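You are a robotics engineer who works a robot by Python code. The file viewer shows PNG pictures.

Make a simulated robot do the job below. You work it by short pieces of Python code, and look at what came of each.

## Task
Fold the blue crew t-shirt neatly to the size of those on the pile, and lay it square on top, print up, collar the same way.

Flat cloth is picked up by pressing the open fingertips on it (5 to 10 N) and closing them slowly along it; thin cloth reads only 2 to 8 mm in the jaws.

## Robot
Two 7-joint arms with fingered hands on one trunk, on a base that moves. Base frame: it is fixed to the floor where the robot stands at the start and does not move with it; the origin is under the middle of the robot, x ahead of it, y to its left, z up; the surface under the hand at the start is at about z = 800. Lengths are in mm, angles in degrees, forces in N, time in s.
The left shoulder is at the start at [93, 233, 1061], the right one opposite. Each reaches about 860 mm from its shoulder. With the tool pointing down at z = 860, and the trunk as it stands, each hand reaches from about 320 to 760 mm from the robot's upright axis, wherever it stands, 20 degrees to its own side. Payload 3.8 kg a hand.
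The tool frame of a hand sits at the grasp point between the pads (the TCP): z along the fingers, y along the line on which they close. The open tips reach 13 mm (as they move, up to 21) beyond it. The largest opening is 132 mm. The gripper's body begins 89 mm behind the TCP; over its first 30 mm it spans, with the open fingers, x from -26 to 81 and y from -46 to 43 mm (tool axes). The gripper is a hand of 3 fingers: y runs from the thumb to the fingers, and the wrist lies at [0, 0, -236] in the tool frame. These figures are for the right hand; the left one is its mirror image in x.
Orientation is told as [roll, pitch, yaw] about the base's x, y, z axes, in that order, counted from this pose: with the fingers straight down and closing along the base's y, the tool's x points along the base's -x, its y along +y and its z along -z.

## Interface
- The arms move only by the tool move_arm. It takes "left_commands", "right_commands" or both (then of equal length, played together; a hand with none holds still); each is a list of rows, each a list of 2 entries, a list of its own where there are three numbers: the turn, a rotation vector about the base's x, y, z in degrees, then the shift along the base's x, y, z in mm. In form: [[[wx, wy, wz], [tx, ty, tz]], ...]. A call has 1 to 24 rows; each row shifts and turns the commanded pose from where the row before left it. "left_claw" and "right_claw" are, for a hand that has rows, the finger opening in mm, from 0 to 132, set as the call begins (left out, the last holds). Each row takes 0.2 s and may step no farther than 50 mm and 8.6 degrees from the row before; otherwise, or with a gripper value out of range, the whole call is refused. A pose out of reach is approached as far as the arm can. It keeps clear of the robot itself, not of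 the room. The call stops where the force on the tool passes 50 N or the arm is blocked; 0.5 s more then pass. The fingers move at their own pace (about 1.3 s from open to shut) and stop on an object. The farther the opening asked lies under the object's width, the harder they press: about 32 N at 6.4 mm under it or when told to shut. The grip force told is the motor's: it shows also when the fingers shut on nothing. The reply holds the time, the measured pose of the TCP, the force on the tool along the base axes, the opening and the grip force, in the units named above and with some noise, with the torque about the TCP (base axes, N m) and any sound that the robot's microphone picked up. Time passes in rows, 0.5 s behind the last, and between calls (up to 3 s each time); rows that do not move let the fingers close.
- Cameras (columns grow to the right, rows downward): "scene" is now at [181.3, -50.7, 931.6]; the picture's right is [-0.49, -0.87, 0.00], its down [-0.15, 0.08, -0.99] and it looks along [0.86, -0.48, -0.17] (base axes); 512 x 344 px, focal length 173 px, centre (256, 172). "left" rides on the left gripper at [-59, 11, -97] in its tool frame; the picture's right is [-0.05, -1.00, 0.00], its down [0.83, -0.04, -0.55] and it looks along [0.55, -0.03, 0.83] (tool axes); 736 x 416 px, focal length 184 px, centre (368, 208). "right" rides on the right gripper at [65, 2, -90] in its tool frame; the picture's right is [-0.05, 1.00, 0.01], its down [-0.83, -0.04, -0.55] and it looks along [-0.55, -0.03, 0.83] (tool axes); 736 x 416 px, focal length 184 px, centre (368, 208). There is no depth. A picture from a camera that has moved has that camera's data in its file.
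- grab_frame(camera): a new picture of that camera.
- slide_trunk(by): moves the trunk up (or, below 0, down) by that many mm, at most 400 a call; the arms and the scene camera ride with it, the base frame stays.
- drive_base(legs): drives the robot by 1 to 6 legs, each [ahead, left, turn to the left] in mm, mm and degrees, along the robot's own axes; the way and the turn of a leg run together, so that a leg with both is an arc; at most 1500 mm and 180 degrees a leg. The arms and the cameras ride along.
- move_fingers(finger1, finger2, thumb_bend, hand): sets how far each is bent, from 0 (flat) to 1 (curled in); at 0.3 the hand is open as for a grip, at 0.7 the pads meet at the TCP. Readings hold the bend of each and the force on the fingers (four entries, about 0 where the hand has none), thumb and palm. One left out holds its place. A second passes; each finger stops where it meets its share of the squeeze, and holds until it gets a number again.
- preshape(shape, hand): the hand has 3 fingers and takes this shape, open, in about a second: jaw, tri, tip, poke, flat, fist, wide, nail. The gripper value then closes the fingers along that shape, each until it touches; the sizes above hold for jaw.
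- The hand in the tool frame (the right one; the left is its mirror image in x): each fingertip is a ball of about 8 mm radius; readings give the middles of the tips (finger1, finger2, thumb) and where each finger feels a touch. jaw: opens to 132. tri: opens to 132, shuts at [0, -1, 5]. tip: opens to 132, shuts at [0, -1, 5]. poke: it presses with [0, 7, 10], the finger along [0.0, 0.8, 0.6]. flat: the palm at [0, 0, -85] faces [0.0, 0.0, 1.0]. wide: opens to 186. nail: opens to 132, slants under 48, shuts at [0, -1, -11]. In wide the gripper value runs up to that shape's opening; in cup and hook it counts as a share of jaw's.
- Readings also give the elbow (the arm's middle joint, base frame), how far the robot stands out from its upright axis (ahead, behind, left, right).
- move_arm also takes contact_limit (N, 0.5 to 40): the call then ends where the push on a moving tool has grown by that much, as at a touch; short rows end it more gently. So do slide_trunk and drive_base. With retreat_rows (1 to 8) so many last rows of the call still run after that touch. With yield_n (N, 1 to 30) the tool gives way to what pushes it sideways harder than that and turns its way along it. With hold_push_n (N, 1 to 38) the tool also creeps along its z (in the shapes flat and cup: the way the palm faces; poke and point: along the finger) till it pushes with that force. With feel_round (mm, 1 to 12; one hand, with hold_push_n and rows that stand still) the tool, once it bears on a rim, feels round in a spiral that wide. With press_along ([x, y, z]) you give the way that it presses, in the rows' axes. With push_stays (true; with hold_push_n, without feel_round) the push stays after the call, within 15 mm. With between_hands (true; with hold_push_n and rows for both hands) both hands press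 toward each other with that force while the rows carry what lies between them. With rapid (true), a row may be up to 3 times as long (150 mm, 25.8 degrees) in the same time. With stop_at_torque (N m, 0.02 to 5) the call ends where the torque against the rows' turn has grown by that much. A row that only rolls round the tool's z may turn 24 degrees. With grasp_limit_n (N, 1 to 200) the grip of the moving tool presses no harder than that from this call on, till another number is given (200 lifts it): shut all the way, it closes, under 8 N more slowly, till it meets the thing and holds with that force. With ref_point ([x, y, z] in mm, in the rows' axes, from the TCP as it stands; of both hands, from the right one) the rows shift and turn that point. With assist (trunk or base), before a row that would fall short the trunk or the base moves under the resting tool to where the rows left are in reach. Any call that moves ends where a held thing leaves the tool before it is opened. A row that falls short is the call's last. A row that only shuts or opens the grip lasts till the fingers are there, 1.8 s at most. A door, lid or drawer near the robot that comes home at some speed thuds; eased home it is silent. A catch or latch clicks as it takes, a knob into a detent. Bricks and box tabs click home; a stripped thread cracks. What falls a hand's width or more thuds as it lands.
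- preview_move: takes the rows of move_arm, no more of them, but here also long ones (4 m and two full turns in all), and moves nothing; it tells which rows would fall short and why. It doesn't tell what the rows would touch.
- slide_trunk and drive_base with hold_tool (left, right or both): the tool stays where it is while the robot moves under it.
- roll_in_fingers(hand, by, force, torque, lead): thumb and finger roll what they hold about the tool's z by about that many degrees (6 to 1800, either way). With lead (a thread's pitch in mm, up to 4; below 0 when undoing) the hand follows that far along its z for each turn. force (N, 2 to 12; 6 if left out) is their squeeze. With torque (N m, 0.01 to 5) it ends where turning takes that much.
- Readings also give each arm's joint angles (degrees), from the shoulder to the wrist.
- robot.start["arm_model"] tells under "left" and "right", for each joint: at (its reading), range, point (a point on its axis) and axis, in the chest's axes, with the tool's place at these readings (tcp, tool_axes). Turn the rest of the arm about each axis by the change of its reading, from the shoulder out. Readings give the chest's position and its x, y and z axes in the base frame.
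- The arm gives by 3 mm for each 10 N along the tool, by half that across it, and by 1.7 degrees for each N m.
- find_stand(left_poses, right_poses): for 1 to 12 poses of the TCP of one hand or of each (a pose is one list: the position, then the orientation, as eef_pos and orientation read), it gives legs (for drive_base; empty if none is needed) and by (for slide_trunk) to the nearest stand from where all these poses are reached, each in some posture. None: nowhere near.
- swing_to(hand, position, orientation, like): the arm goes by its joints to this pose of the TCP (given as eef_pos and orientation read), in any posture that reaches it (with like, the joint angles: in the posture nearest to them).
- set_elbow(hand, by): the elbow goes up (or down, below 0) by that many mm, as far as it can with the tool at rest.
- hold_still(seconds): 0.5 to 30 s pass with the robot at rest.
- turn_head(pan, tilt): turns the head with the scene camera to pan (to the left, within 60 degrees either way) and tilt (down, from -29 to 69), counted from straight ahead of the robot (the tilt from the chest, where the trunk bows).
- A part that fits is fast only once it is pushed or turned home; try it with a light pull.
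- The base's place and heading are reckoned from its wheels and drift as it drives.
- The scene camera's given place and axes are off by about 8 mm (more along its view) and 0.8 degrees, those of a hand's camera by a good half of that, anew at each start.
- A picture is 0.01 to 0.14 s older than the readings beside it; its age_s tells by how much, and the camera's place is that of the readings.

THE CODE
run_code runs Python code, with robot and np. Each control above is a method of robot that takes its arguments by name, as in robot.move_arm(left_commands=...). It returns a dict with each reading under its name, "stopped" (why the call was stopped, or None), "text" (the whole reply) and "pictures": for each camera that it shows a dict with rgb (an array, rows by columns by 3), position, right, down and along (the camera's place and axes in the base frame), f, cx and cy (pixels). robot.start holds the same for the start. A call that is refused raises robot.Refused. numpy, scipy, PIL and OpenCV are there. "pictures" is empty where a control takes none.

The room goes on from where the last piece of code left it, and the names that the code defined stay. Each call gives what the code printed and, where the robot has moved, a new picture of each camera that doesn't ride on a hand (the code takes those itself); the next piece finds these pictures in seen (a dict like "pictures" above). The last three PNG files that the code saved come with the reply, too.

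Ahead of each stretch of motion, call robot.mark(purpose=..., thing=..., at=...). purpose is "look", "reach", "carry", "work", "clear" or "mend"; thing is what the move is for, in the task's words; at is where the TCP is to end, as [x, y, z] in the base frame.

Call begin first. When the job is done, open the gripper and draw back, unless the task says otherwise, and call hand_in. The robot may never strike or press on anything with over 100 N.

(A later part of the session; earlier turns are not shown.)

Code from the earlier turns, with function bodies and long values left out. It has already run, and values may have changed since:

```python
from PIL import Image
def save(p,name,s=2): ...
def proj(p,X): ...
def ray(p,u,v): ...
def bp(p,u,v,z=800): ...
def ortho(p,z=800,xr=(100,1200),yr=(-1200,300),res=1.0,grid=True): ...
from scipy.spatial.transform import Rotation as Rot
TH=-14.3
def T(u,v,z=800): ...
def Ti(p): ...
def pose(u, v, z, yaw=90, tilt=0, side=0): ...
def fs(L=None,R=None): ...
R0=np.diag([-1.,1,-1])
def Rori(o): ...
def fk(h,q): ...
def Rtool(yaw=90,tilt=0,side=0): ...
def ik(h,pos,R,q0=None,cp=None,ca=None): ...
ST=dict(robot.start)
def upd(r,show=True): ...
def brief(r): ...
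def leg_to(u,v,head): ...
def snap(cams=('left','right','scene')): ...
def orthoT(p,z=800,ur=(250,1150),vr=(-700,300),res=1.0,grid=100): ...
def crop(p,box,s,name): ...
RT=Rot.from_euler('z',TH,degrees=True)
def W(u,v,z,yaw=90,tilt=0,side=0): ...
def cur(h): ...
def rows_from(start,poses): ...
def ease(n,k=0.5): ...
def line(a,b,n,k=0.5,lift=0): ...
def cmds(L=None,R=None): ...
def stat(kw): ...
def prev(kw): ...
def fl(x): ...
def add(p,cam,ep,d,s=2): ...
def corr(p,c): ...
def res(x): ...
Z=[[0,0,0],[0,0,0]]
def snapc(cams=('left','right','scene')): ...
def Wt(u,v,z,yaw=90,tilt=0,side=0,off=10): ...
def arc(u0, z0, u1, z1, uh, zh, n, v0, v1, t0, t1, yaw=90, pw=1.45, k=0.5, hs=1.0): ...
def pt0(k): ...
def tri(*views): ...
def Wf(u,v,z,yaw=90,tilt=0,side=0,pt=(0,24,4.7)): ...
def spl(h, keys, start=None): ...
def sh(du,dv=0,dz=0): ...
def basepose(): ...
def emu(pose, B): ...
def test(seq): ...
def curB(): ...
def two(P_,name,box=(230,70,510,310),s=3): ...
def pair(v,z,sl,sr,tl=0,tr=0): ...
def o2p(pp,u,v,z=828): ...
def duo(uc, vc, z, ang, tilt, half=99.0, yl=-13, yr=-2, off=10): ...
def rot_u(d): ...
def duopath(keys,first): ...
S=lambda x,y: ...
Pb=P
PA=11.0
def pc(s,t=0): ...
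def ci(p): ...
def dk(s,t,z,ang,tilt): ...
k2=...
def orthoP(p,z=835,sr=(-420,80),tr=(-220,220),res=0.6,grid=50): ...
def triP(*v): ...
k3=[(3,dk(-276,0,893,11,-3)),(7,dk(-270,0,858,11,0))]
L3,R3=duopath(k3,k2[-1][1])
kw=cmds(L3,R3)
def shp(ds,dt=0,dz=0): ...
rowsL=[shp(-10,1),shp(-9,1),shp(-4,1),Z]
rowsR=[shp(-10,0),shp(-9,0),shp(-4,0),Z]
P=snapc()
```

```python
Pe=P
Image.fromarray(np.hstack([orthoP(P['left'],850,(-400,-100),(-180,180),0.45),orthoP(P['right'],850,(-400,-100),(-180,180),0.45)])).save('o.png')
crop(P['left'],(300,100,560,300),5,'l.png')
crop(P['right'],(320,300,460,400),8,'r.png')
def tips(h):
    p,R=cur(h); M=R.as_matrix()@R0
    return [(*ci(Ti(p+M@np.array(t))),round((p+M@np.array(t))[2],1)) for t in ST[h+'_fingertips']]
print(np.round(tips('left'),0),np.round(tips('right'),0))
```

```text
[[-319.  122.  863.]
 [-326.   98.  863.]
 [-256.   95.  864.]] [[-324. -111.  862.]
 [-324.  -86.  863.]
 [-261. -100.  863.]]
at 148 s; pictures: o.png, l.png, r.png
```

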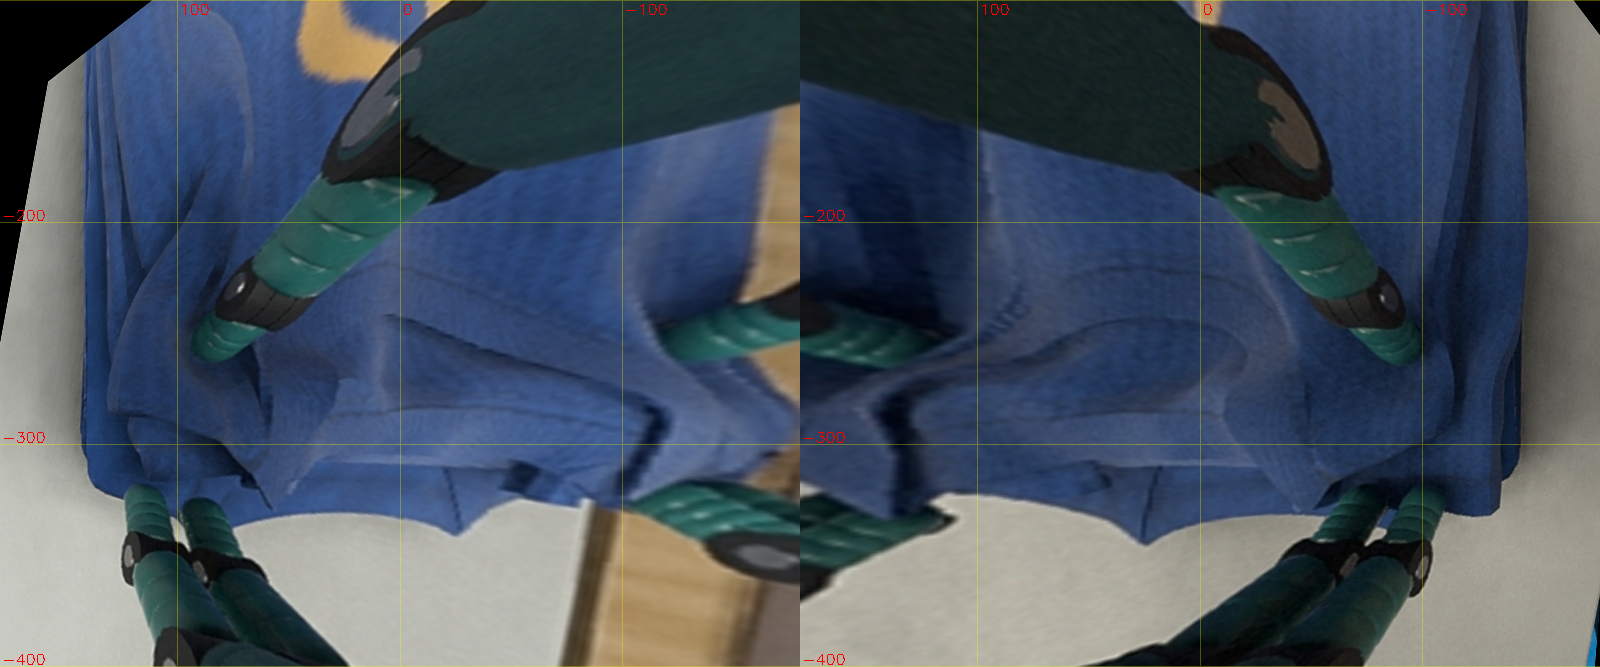

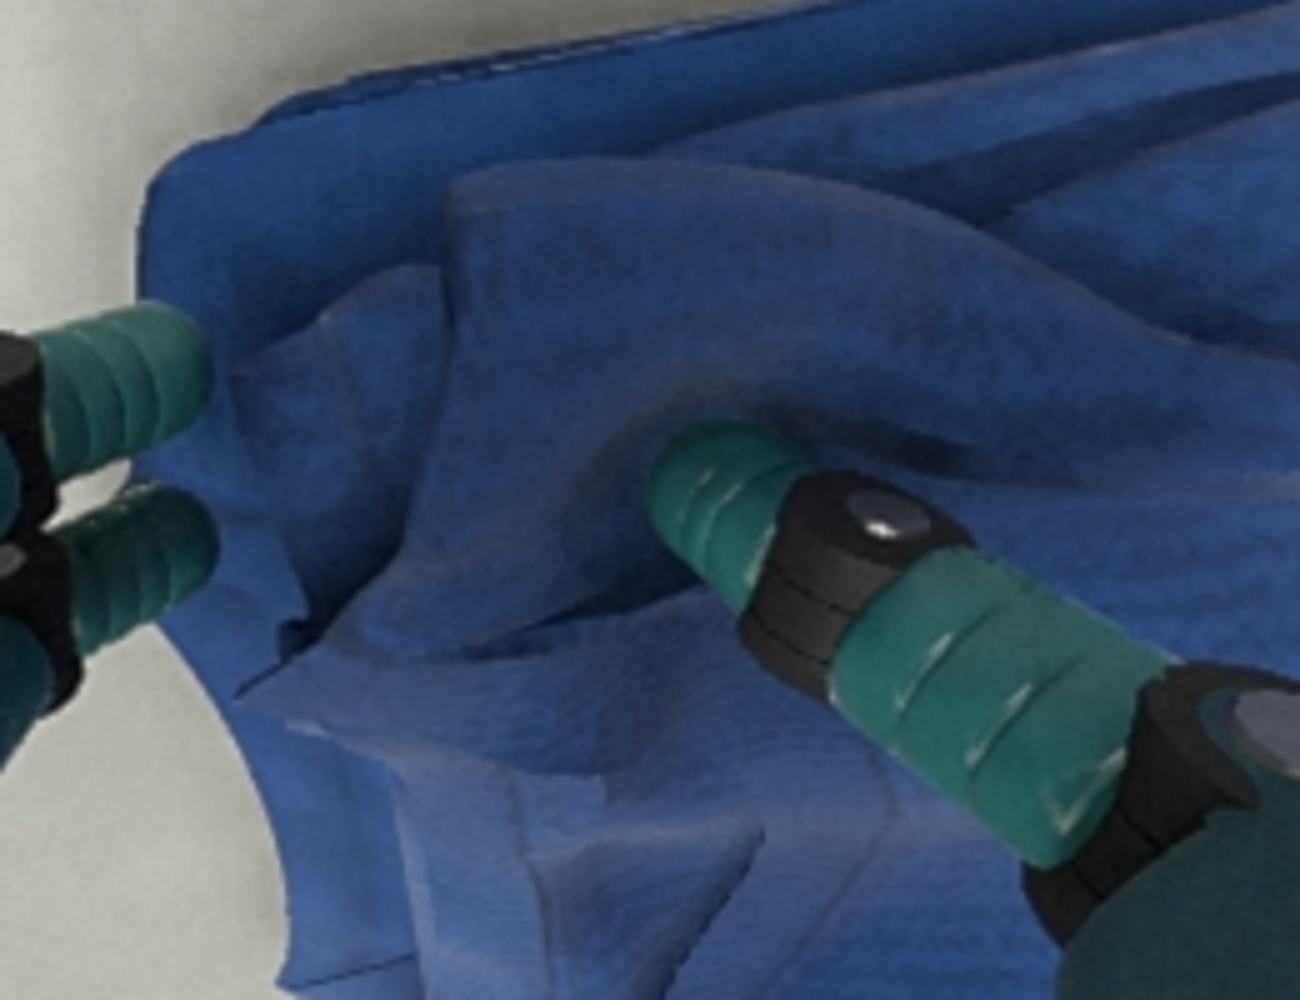

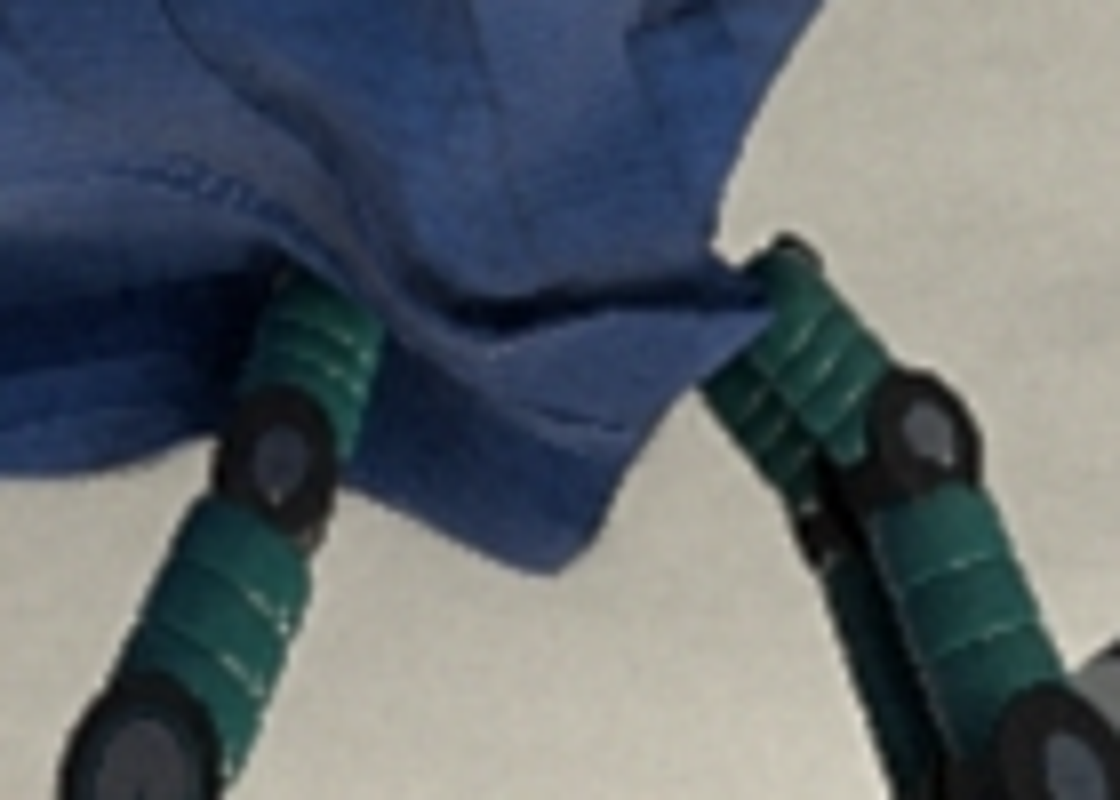

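```python
def rel(h,ds,dt,dz,dtilt=0):
    p,R=cur(h); a=np.radians(TH+PA); ax=np.array([-np.sin(a),np.cos(a),0])
    return (p+np.array(shp(ds,dt,dz)[1]),Rot.from_rotvec(-np.radians(dtilt)*ax)*R)
L=spl('left',[(5,rel('left',-40,30,-1)),(7,rel('left',-52,38,12)),(12,rel('left',-10,40,110,8)),(16,rel('left',70,30,140,15))])
Rr=spl('right',[(5,rel('right',-38,-12,-1)),(7,rel('right',-50,-16,12)),(12,rel('right',-10,-25,110,8)),(16,rel('right',70,-25,140,15))])
kw=cmds(L,Rr); stat(kw); r=robot.preview_move(**kw); print(r['text'][:100])
if 'every row' in r['text']:
    robot.mark(purpose="clear",thing="blue crew t-shirt",at=fl(L[-1][0]))
    r=upd(robot.move_arm(**kw))
P=snapc(); Pf=P
crop(P['scene'],(220,90,480,250),5,'s.png')
save(P['left'],'l.png',2); save(P['right'],'r.png',2)
```

```text
left_commands 16 max turn 1.8 max step 26.1
right_commands 16 max turn 1.8 max step 26.0
every row is in reach
left fingertips at the last pose, as now bent (base frame): [[436.0, -1026.0, 
t 152.3 stopped None base [-93.0, -1042.3, -3.2]
  left uvz [ 704.7 -900.6 1007.9] ori [-14.7, -3.5, 74.0] F [0.0, 0.0, -0.1] w 45.6 g 0.1 q [141  49 -83  90 -79  90  59]
  right uvz [  753.4 -1152.4  1007.3] ori [-15.0, -0.2, 84.9] F [-0.5, -0.3, -0.1] w 45.2 g 0.0 q [126  78 -69 103 -83  96  57]
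at 152 s; pictures: scene, s.png, l.png, r.png
```

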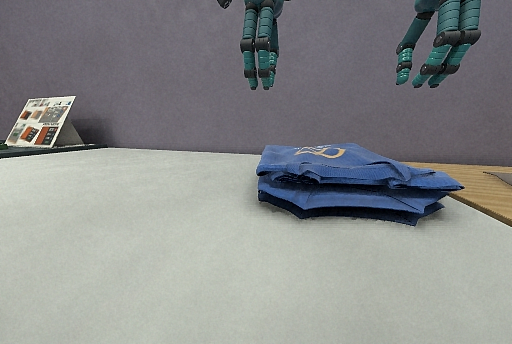

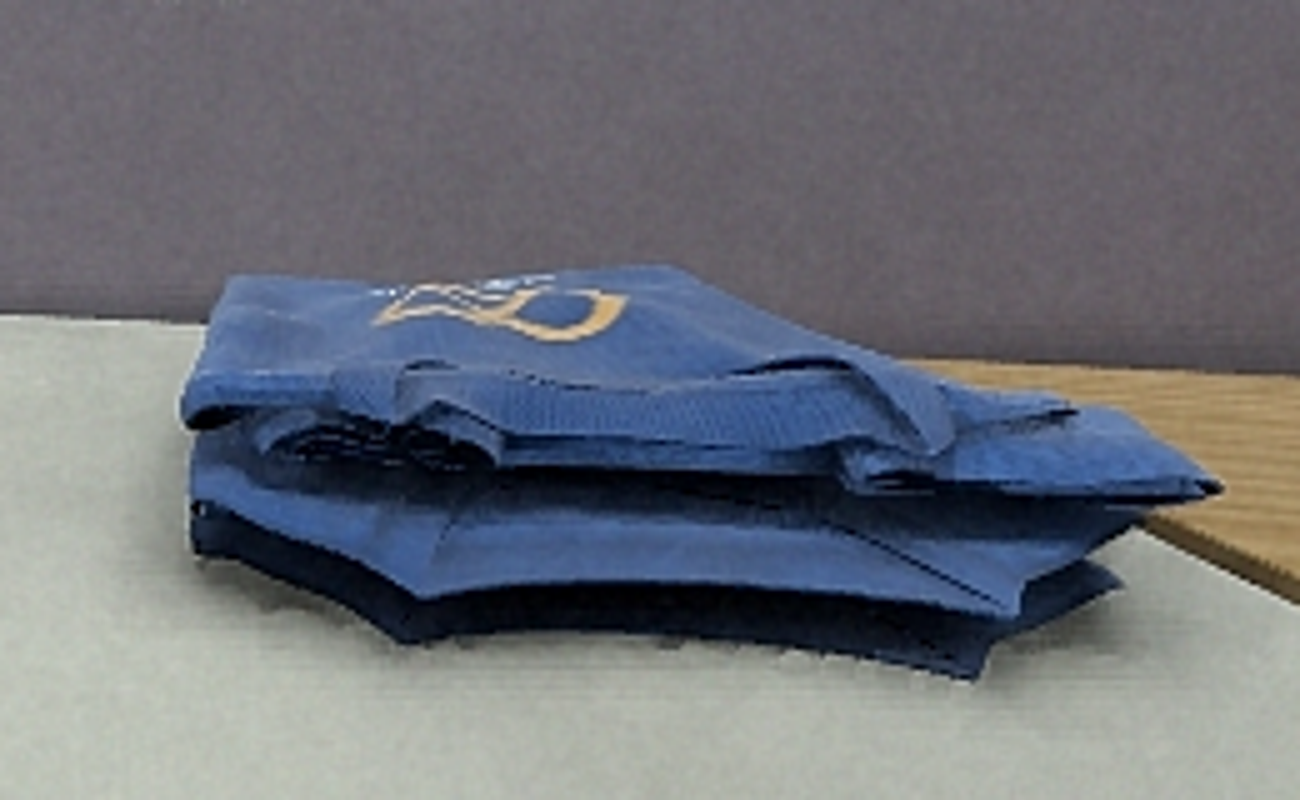

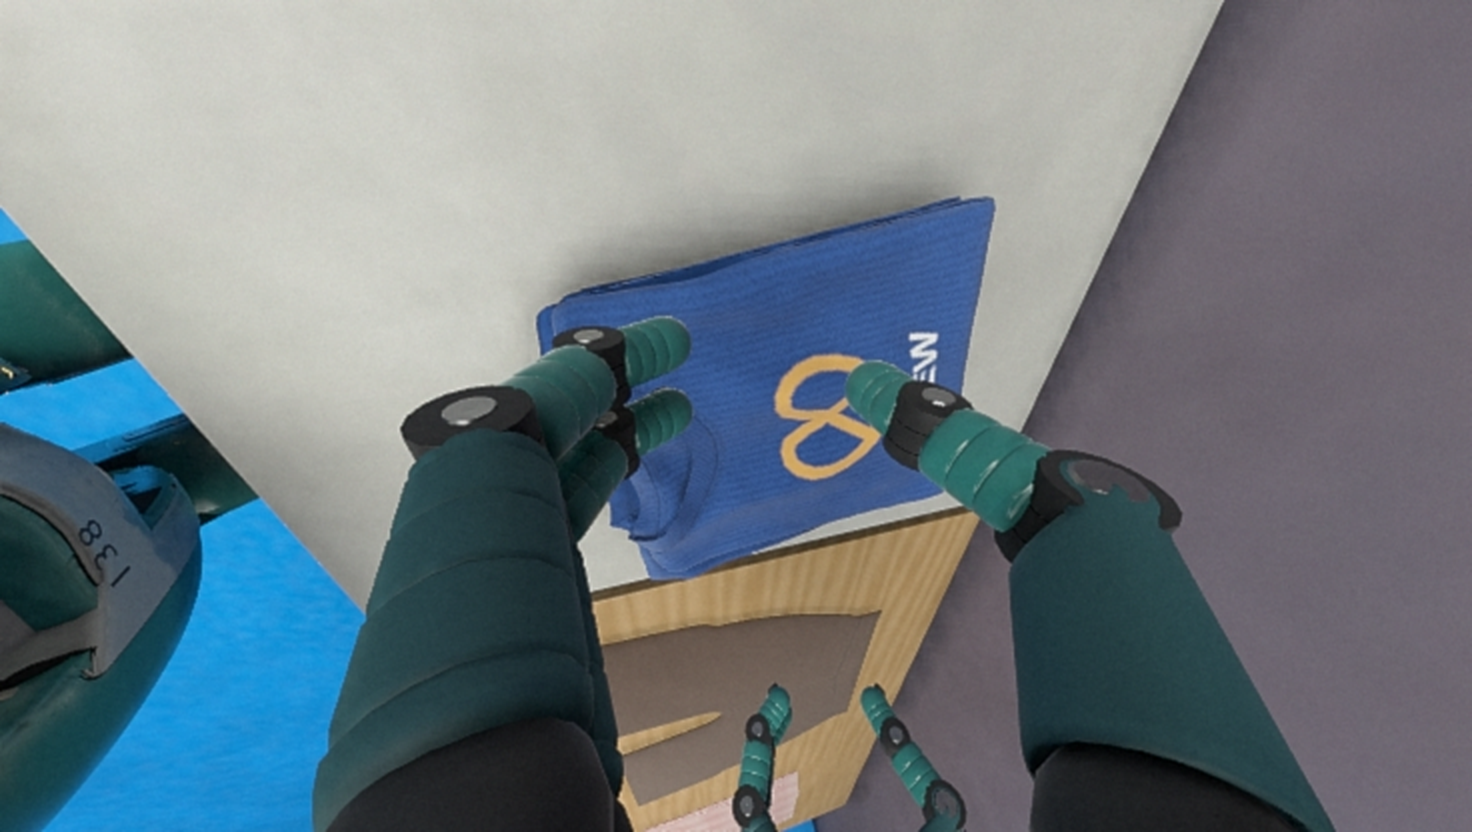

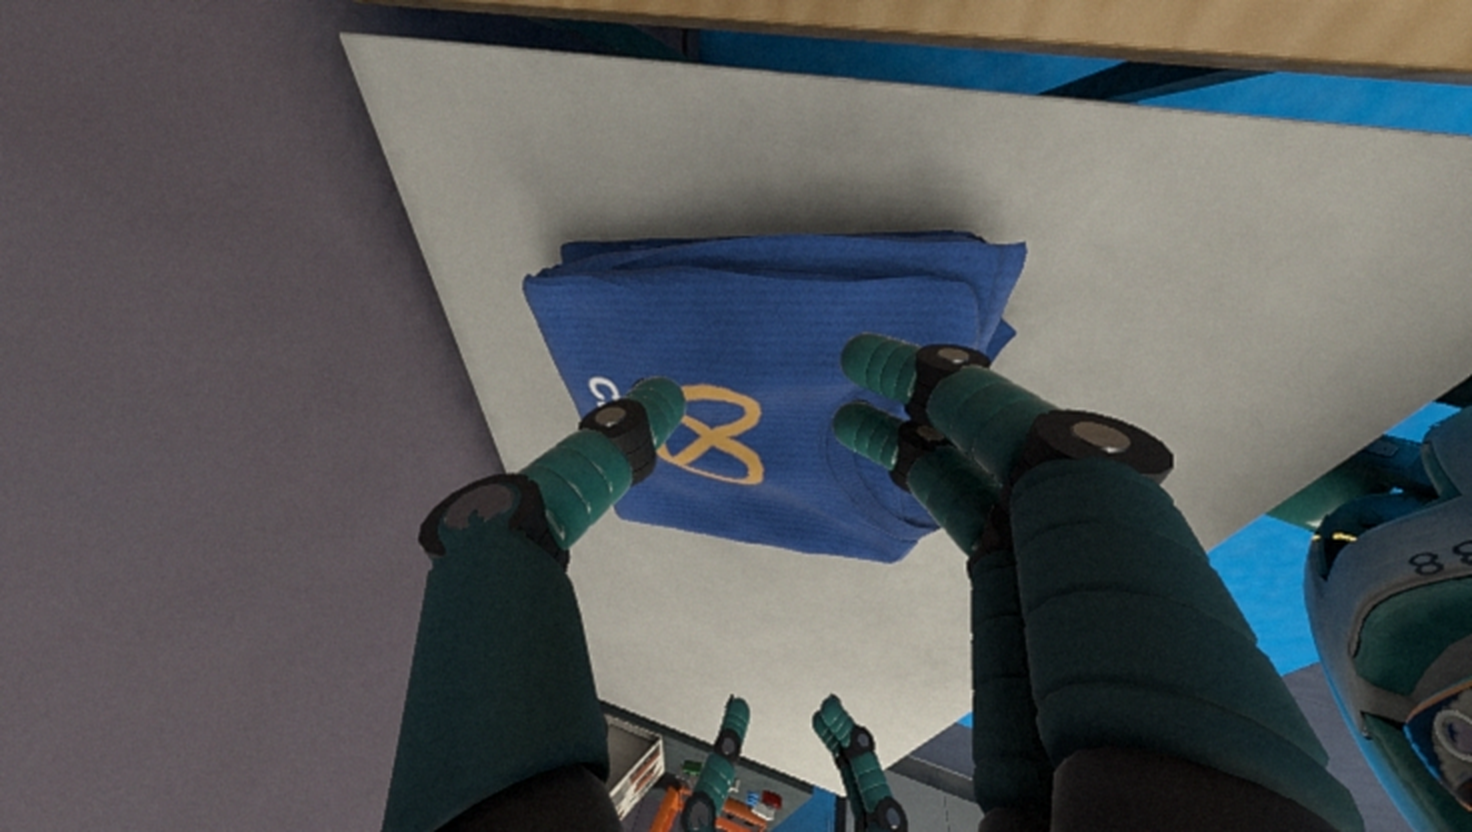

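```python
Image.fromarray(np.hstack([orthoP(P['left'],862,(-400,60),(-190,190),0.5),orthoP(P['right'],862,(-400,60),(-190,190),0.5)])).save('o.png')
crop(P['left'],(255,85,515,305),5,'l.png')
crop(P['right'],(255,100,525,295),5,'r.png')
```

```text
at 152 s; pictures: o.png, l.png, r.png
```

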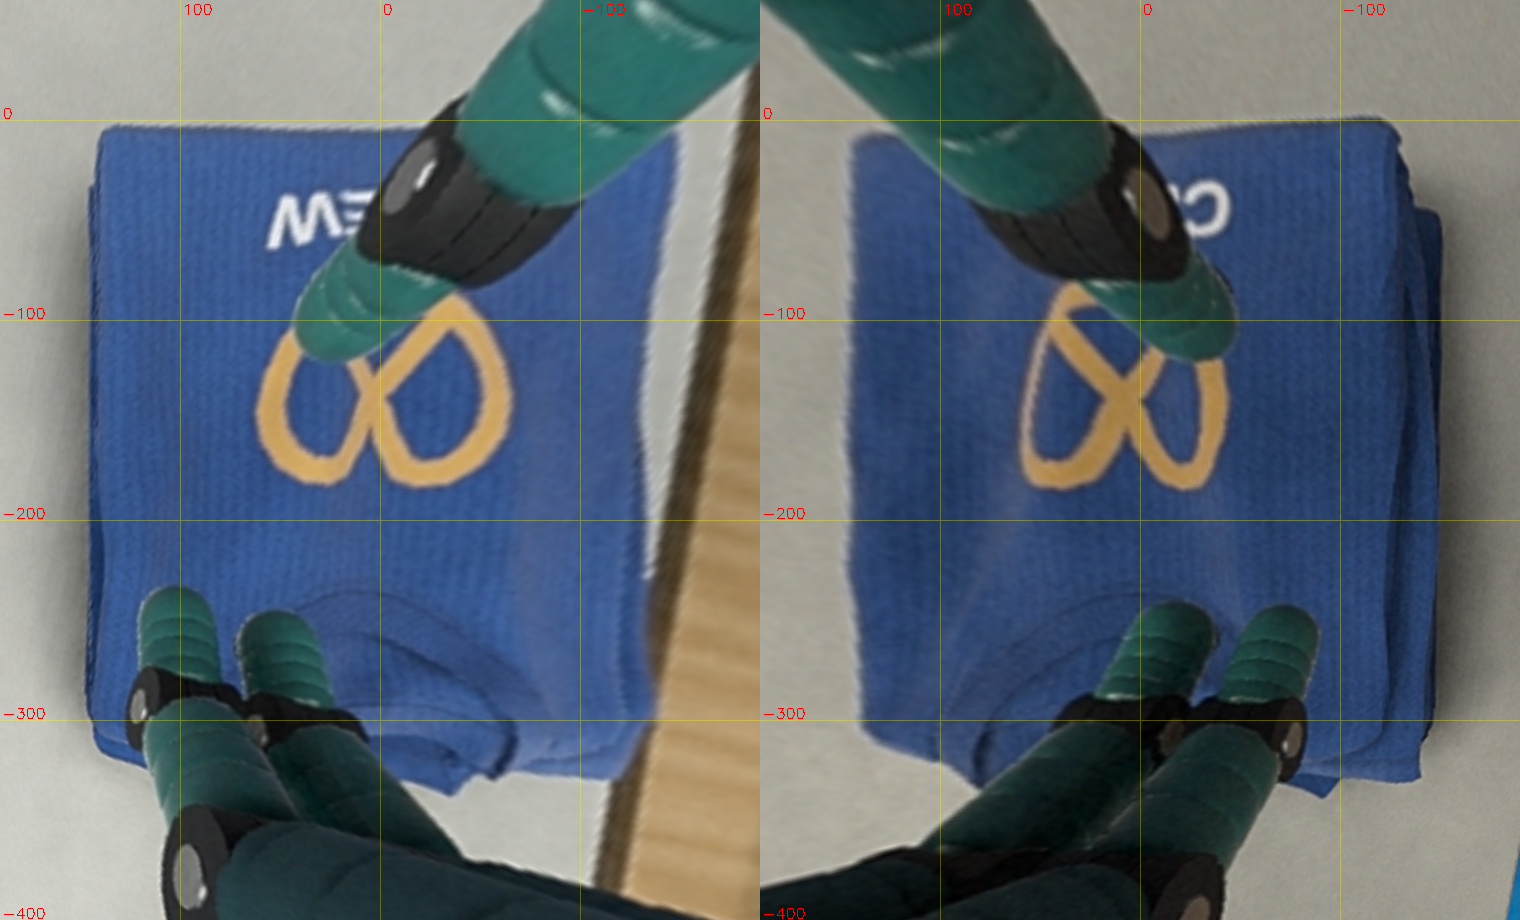

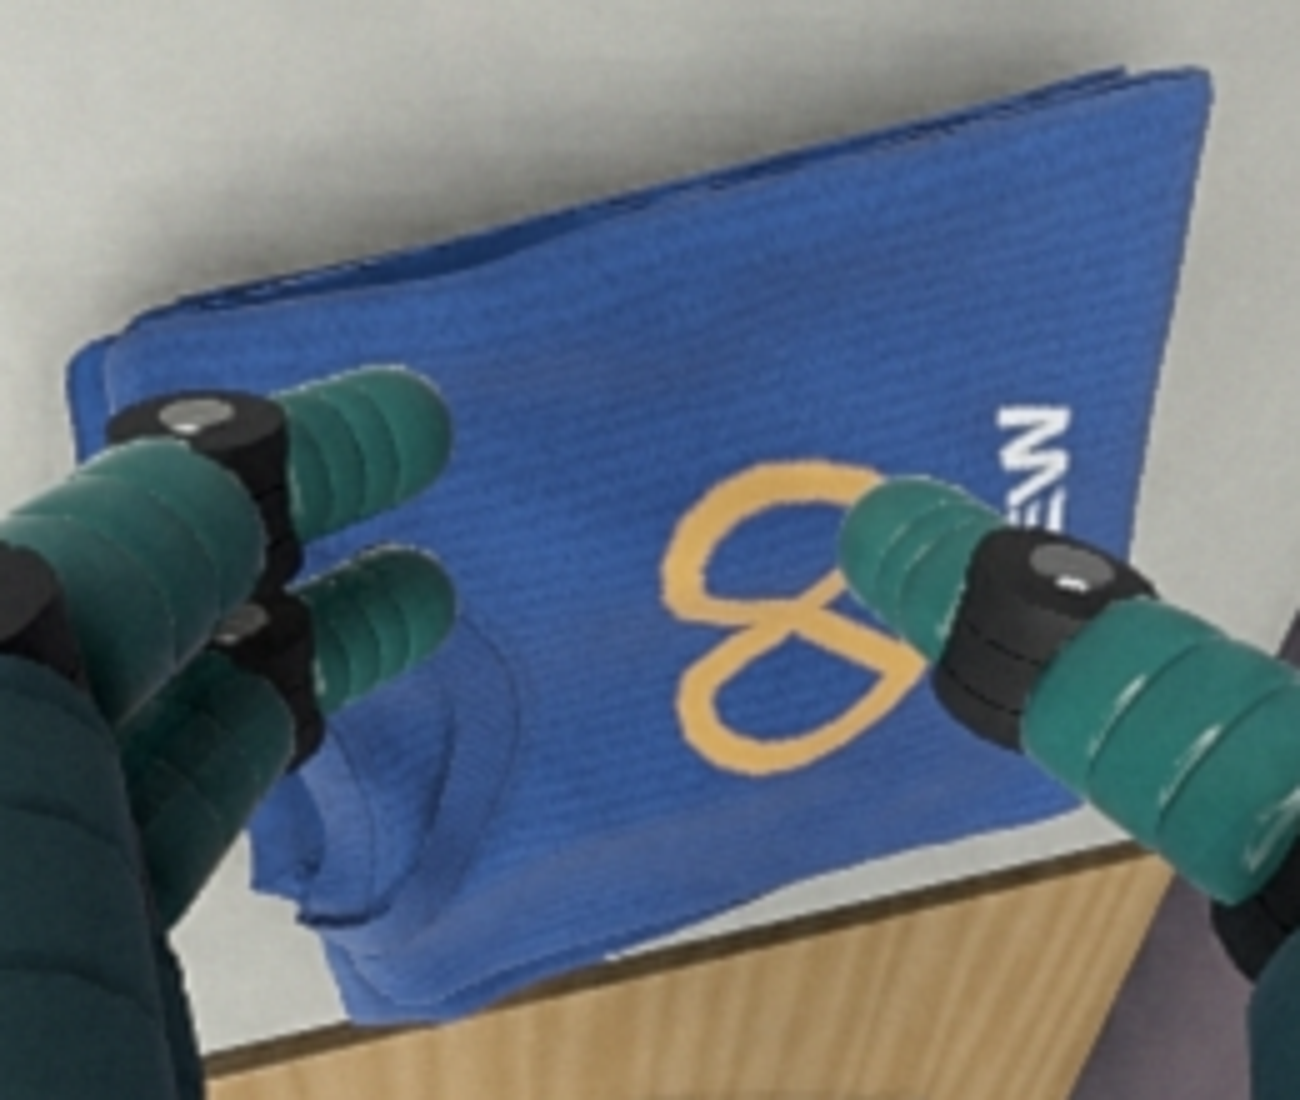

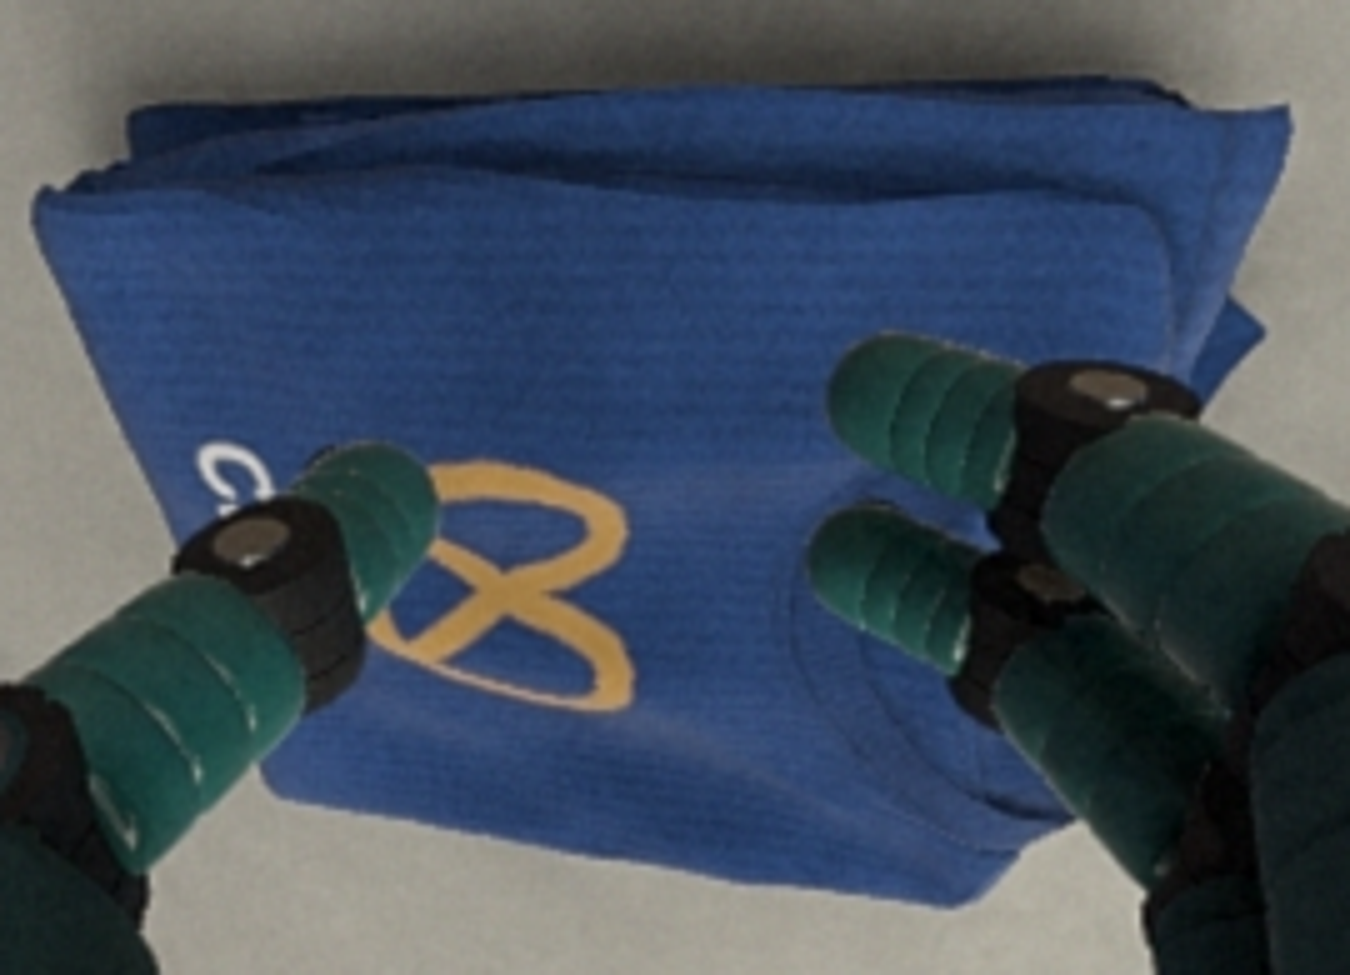

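```python
l,r_,s=P['left'],P['right'],P['scene']
def show(n,*v):
    a,e=triP(*v); print(n,np.round(a,0),e)
show('far left top',(l,496,100),(r_,309,258),(s,266,145.4))
show('far right top',(r_,262,141),(s,354.4,143.4))
show('right hem corner',(r_,512.6,121.6),(s,464.4,187.4))
show('right collar pt',(l,315,268.6),(s,408,180.4))
show('left shoulder',(l,277,155),(s,257,171),(r_,447,281))
show('pile right collar pt',(r_,508,166.4),(s,423.6,213),(l,305.6,262.6))
show('knot',(l,255+795/5,85+622/5),(r_,255+505/5,100+595/5))
for nm,Q in(('before',Pb),('now',P)):
    print(nm,np.round(Ti(Q['scene']['position']),1))
Image.fromarray(np.hstack([orthoP(Pb['scene'],822,(-400,-250),(-190,190),0.5),orthoP(P['scene'],822,(-400,-250),(-190,190),0.5)])).save('o.png')
crop(s,(245,130,475,230),6,'s.png')
```

```text
far left top [-10. 137. 867.] [2.2 2.5 2.8]
far right top [ -21. -129.  880.] [0.3 0.3]
right hem corner [-332. -138.  851.] [0.4 0.4]
right collar pt [-332.  -65.  856.] [2.8 2.8]
left shoulder [-306.  139.  859.] [0.8 0.8 0.4]
pile right collar pt [-354.  -76.  821.] [1.  1.8 2.5]
knot [-141.    5.  867.] [0.8 0.8]
before [ 365.1 -984.3  927.4]
now [ 365.1 -984.3  927.1]
at 152 s; pictures: o.png, s.png
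```

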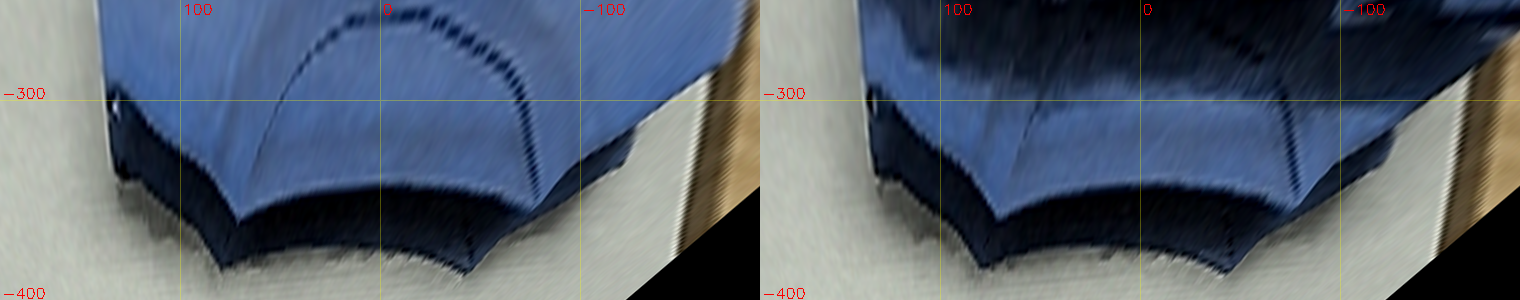

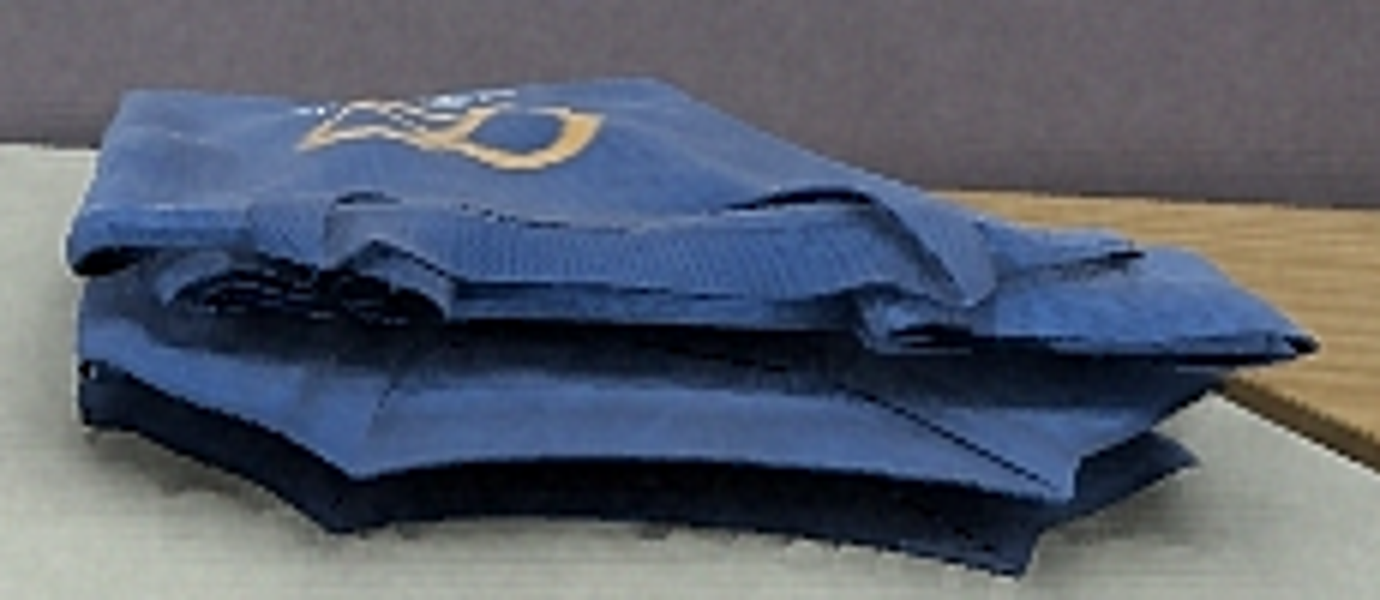

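```python
def FP(s,t,z,ang,tilt,pt=(0,31,5)):
    R=RT*Rot.from_euler('z',PA+ang,degrees=True)*Rot.from_euler('y',-tilt,degrees=True)*Rot.from_euler('z',90,degrees=True)
    c=pc(s,t); return (T(c[0],c[1],z)-R.as_matrix()@R0@np.array(pt,float),R)
print(np.round(tips('left'),0),np.round(tips('right'),0))
L=spl('left',[(6,FP(-50,112,935,-10,30)),(9,FP(-30,108,890,-10,32)),(12,FP(-29,108,870,-10,32))])
Rr=spl('right',[(6,FP(-55,-108,940,0,30)),(9,FP(-35,-102,897,0,32)),(12,FP(-34,-102,870,0,32))])
kw=cmds(L,Rr); stat(kw); r=robot.preview_move(**kw); print(r['text'])
```

```text
[[-247.  152.  996.]
 [-253.  128.  995.]
 [-191.  126. 1012.]] [[-251. -136.  994.]
 [-251. -111.  995.]
 [-190. -125. 1011.]]
left_commands 12 max turn 2.6 max step 48.7
right_commands 12 max turn 2.5 max step 47.2
every row is in reach
left fingertips at the last pose, as now bent (base frame): [[654.0, -1070.0, 870.0], [649.0, -1093.0, 870.0], [703.0, -1094.0, 904.0]]
right fingertips at the last pose, as now bent (base frame): [[634.0, -1303.0, 870.0], [635.0, -1279.0, 871.0], [688.0, -1294.0, 904.0]]
at 152 s; pictures: scene
```

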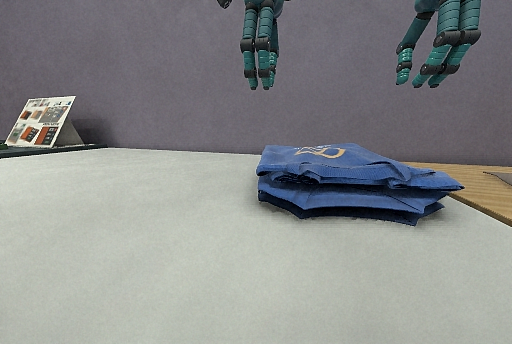

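```python
L=spl('left',[(1,rel('left',14,-2,-3,1)),(7,FP(-50,112,935,-10,30)),(10,FP(-30,108,890,-10,32)),(13,FP(-29,108,868,-10,32))])
Rr=spl('right',[(1,rel('right',14,1,-3,1)),(7,FP(-55,-108,940,0,30)),(10,FP(-35,-102,897,0,32)),(13,FP(-34,-102,868,0,32))])
kw=cmds(L,Rr); stat(kw)
robot.mark(purpose="reach",thing="fold of the blue crew t-shirt",at=fl(L[-1][0]))
r=upd(robot.move_arm(**kw))
robot.mark(purpose="work",thing="fold of the blue crew t-shirt",at=fl(L[-1][0]-np.array([0,0,8])))
r=upd(robot.move_arm(left_commands=[Z]*5,right_commands=[Z]*5,hold_push_n=6,press_along=[0,0,-1]))
print(np.round(tips('left'),0),np.round(tips('right'),0))
P=snapc(); Pg=P
crop(P['scene'],(245,110,475,230),6,'s.png')
save(P['left'],'l.png',2); save(P['right'],'r.png',2)
```

```text
left_commands 13 max turn 2.5 max step 39.5
right_commands 13 max turn 2.4 max step 38.1
t 155.4 stopped None base [-93.0, -1042.3, -3.2]
  left uvz [ 921.7 -886.7  889. ] ori [-32.3, -0.1, 76.5] F [0.0, 0.3, 0.3] w 45.6 g 0.0 q [125  29 -87  49 -98  62  41]
  right uvz [  956.4 -1089.9   889. ] ori [-32.0, 0.2, 86.7] F [-0.3, -0.1, 0.3] w 45.2 g 0.0 q [ 114   56  -76   69 -106   67   43]
t 156.9 stopped None base [-93.0, -1042.3, -3.2]
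  left uvz [ 921.7 -886.6  877.1] ori [-32.3, -0.1, 76.5] F [0.1, 0.8, 1.6] w 45.3 g 0.0 q [124  29 -87  49 -98  61  42]
  right uvz [  956.1 -1089.4   877.8] ori [-31.9, 0.2, 86.7] F [-0.5, -0.3, 0.9] w 45.4 g 0.0 q [ 114   55  -76   69 -107   66   44]
[[-27. 122. 857.]
 [-32.  97. 856.]
 [ 22. 100. 891.]] [[ -35. -113.  858.]
 [ -34.  -89.  858.]
 [  19. -101.  891.]]
at 157 s; pictures: scene, s.png, l.png, r.png
```

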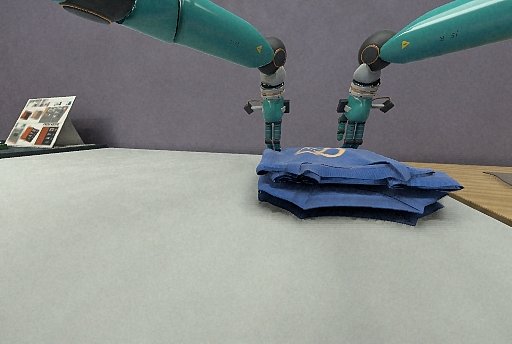

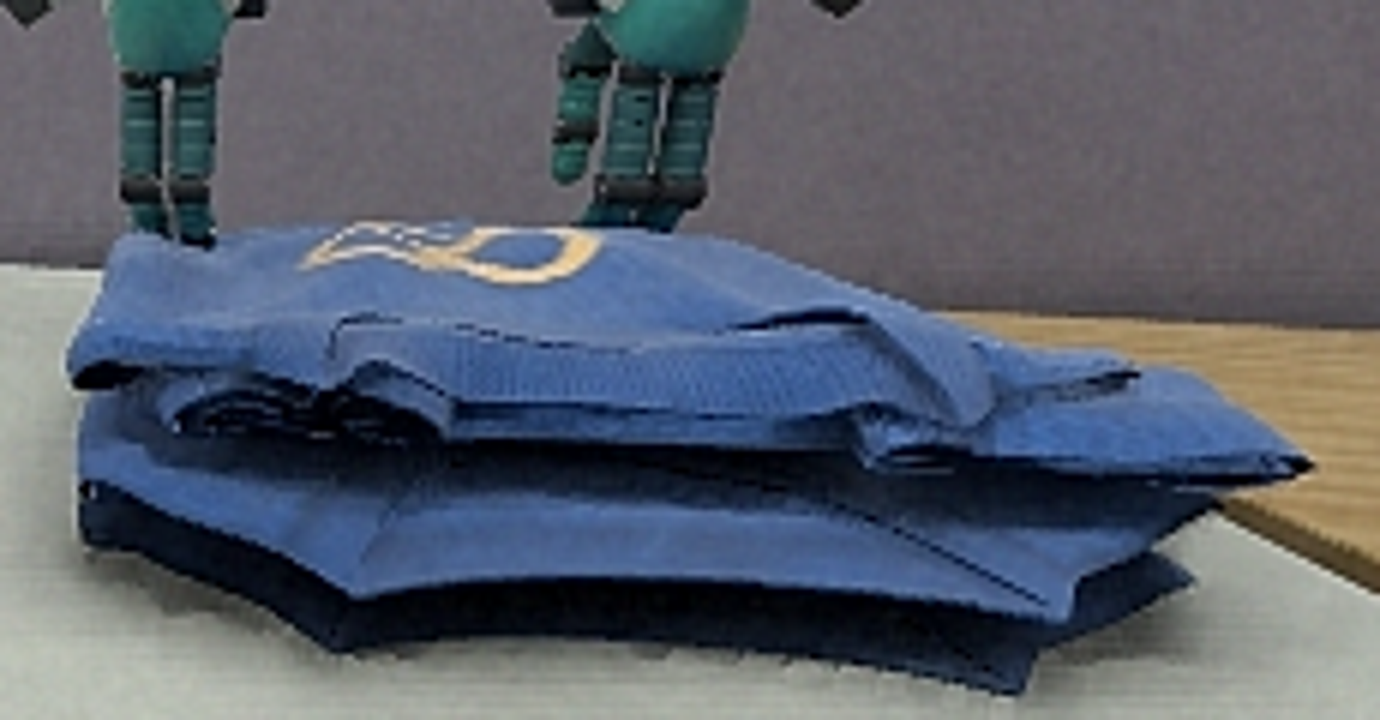

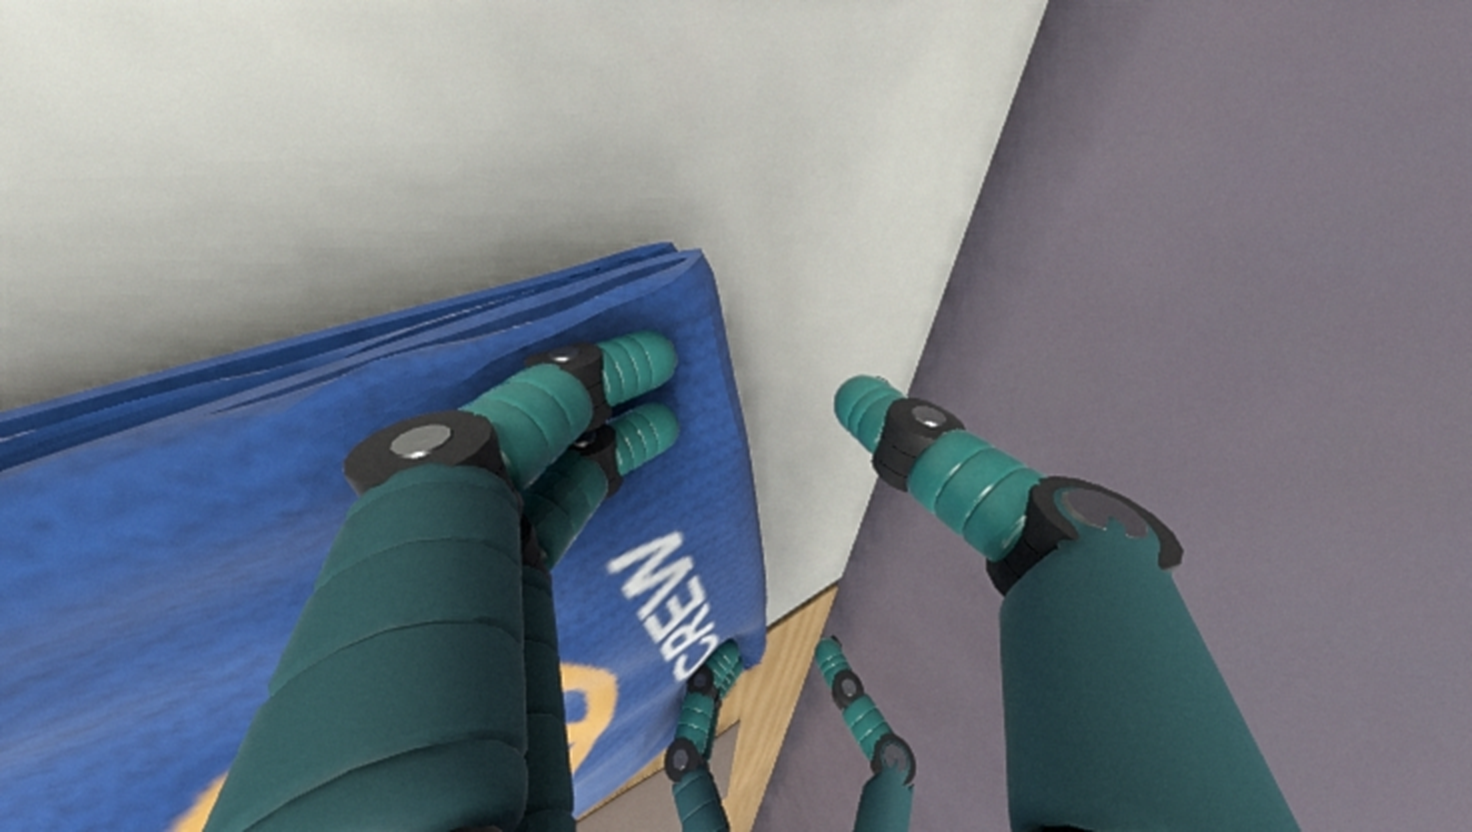

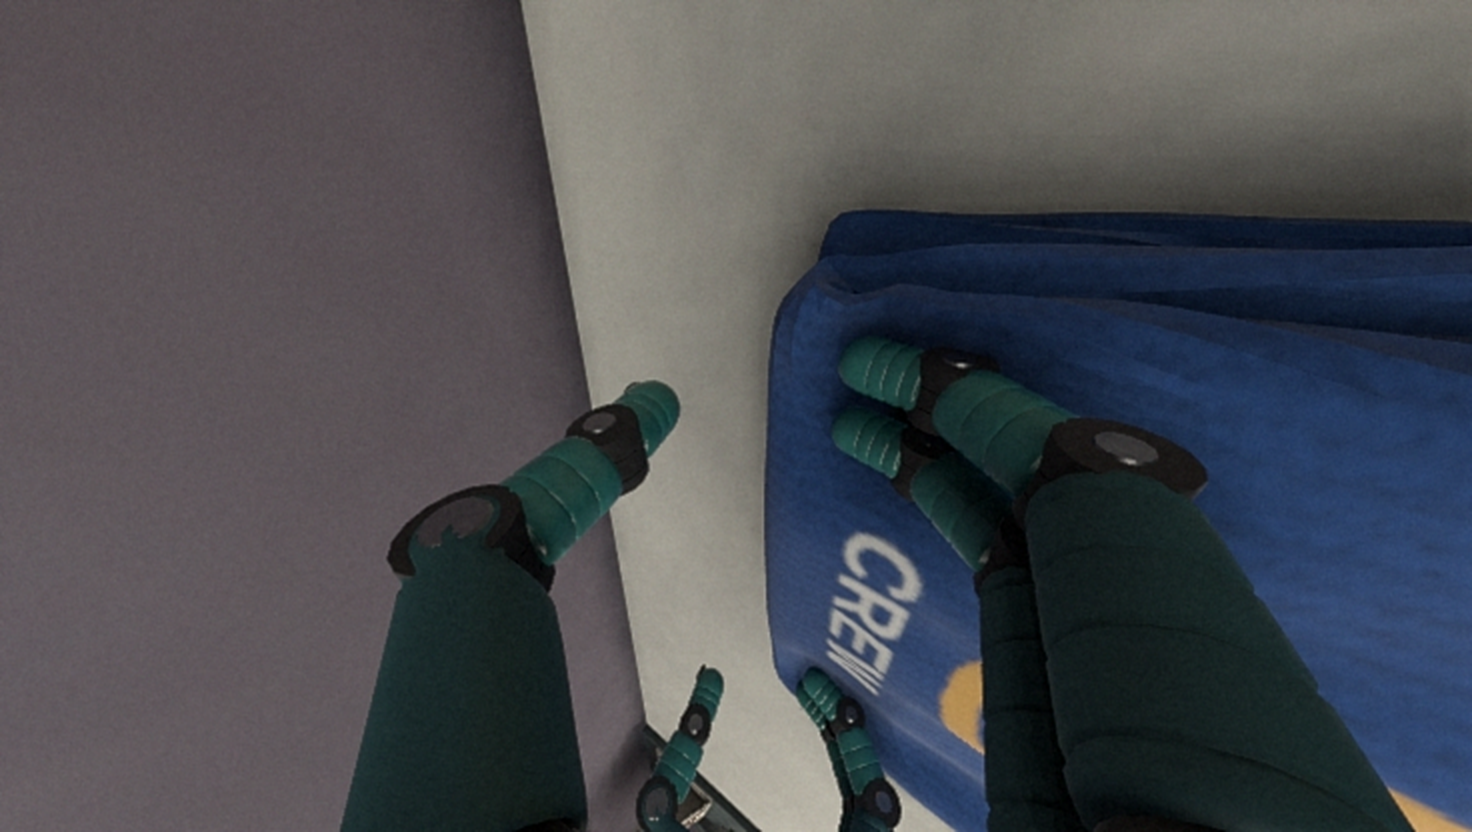

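```python
r=upd(robot.move_arm(left_commands=[Z]*5,right_commands=[Z]*5,hold_push_n=7,press_along=[0,0,-1]))
print(np.round(tips('left'),0),np.round(tips('right'),0))
P=snapc(); Ph=P
crop(P['scene'],(245,110,475,230),6,'s.png')
Image.fromarray(np.hstack([orthoP(P['left'],852,(-200,60),(-190,190),0.5),orthoP(P['right'],852,(-200,60),(-190,190),0.5)])).save('o.png')
```

```text
t 158.6 stopped None base [-93.0, -1042.3, -3.2]
  left uvz [ 920.9 -886.7  873.3] ori [-32.2, -0.2, 76.5] F [-0.7, 1.2, 5.8] w 44.3 g 0.1 q [124  29 -87  49 -99  60  42]
  right uvz [  955.9 -1089.3   873.3] ori [-31.9, 0.2, 86.7] F [-1.5, -0.1, 6.5] w 44.4 g 0.1 q [ 113   55  -76   69 -107   65   44]
[[-27. 120. 854.]
 [-31.  96. 854.]
 [ 22. 100. 887.]] [[ -35. -113.  854.]
 [ -34.  -89.  854.]
 [  18. -101.  886.]]
at 159 s; pictures: scene, s.png, o.png
```

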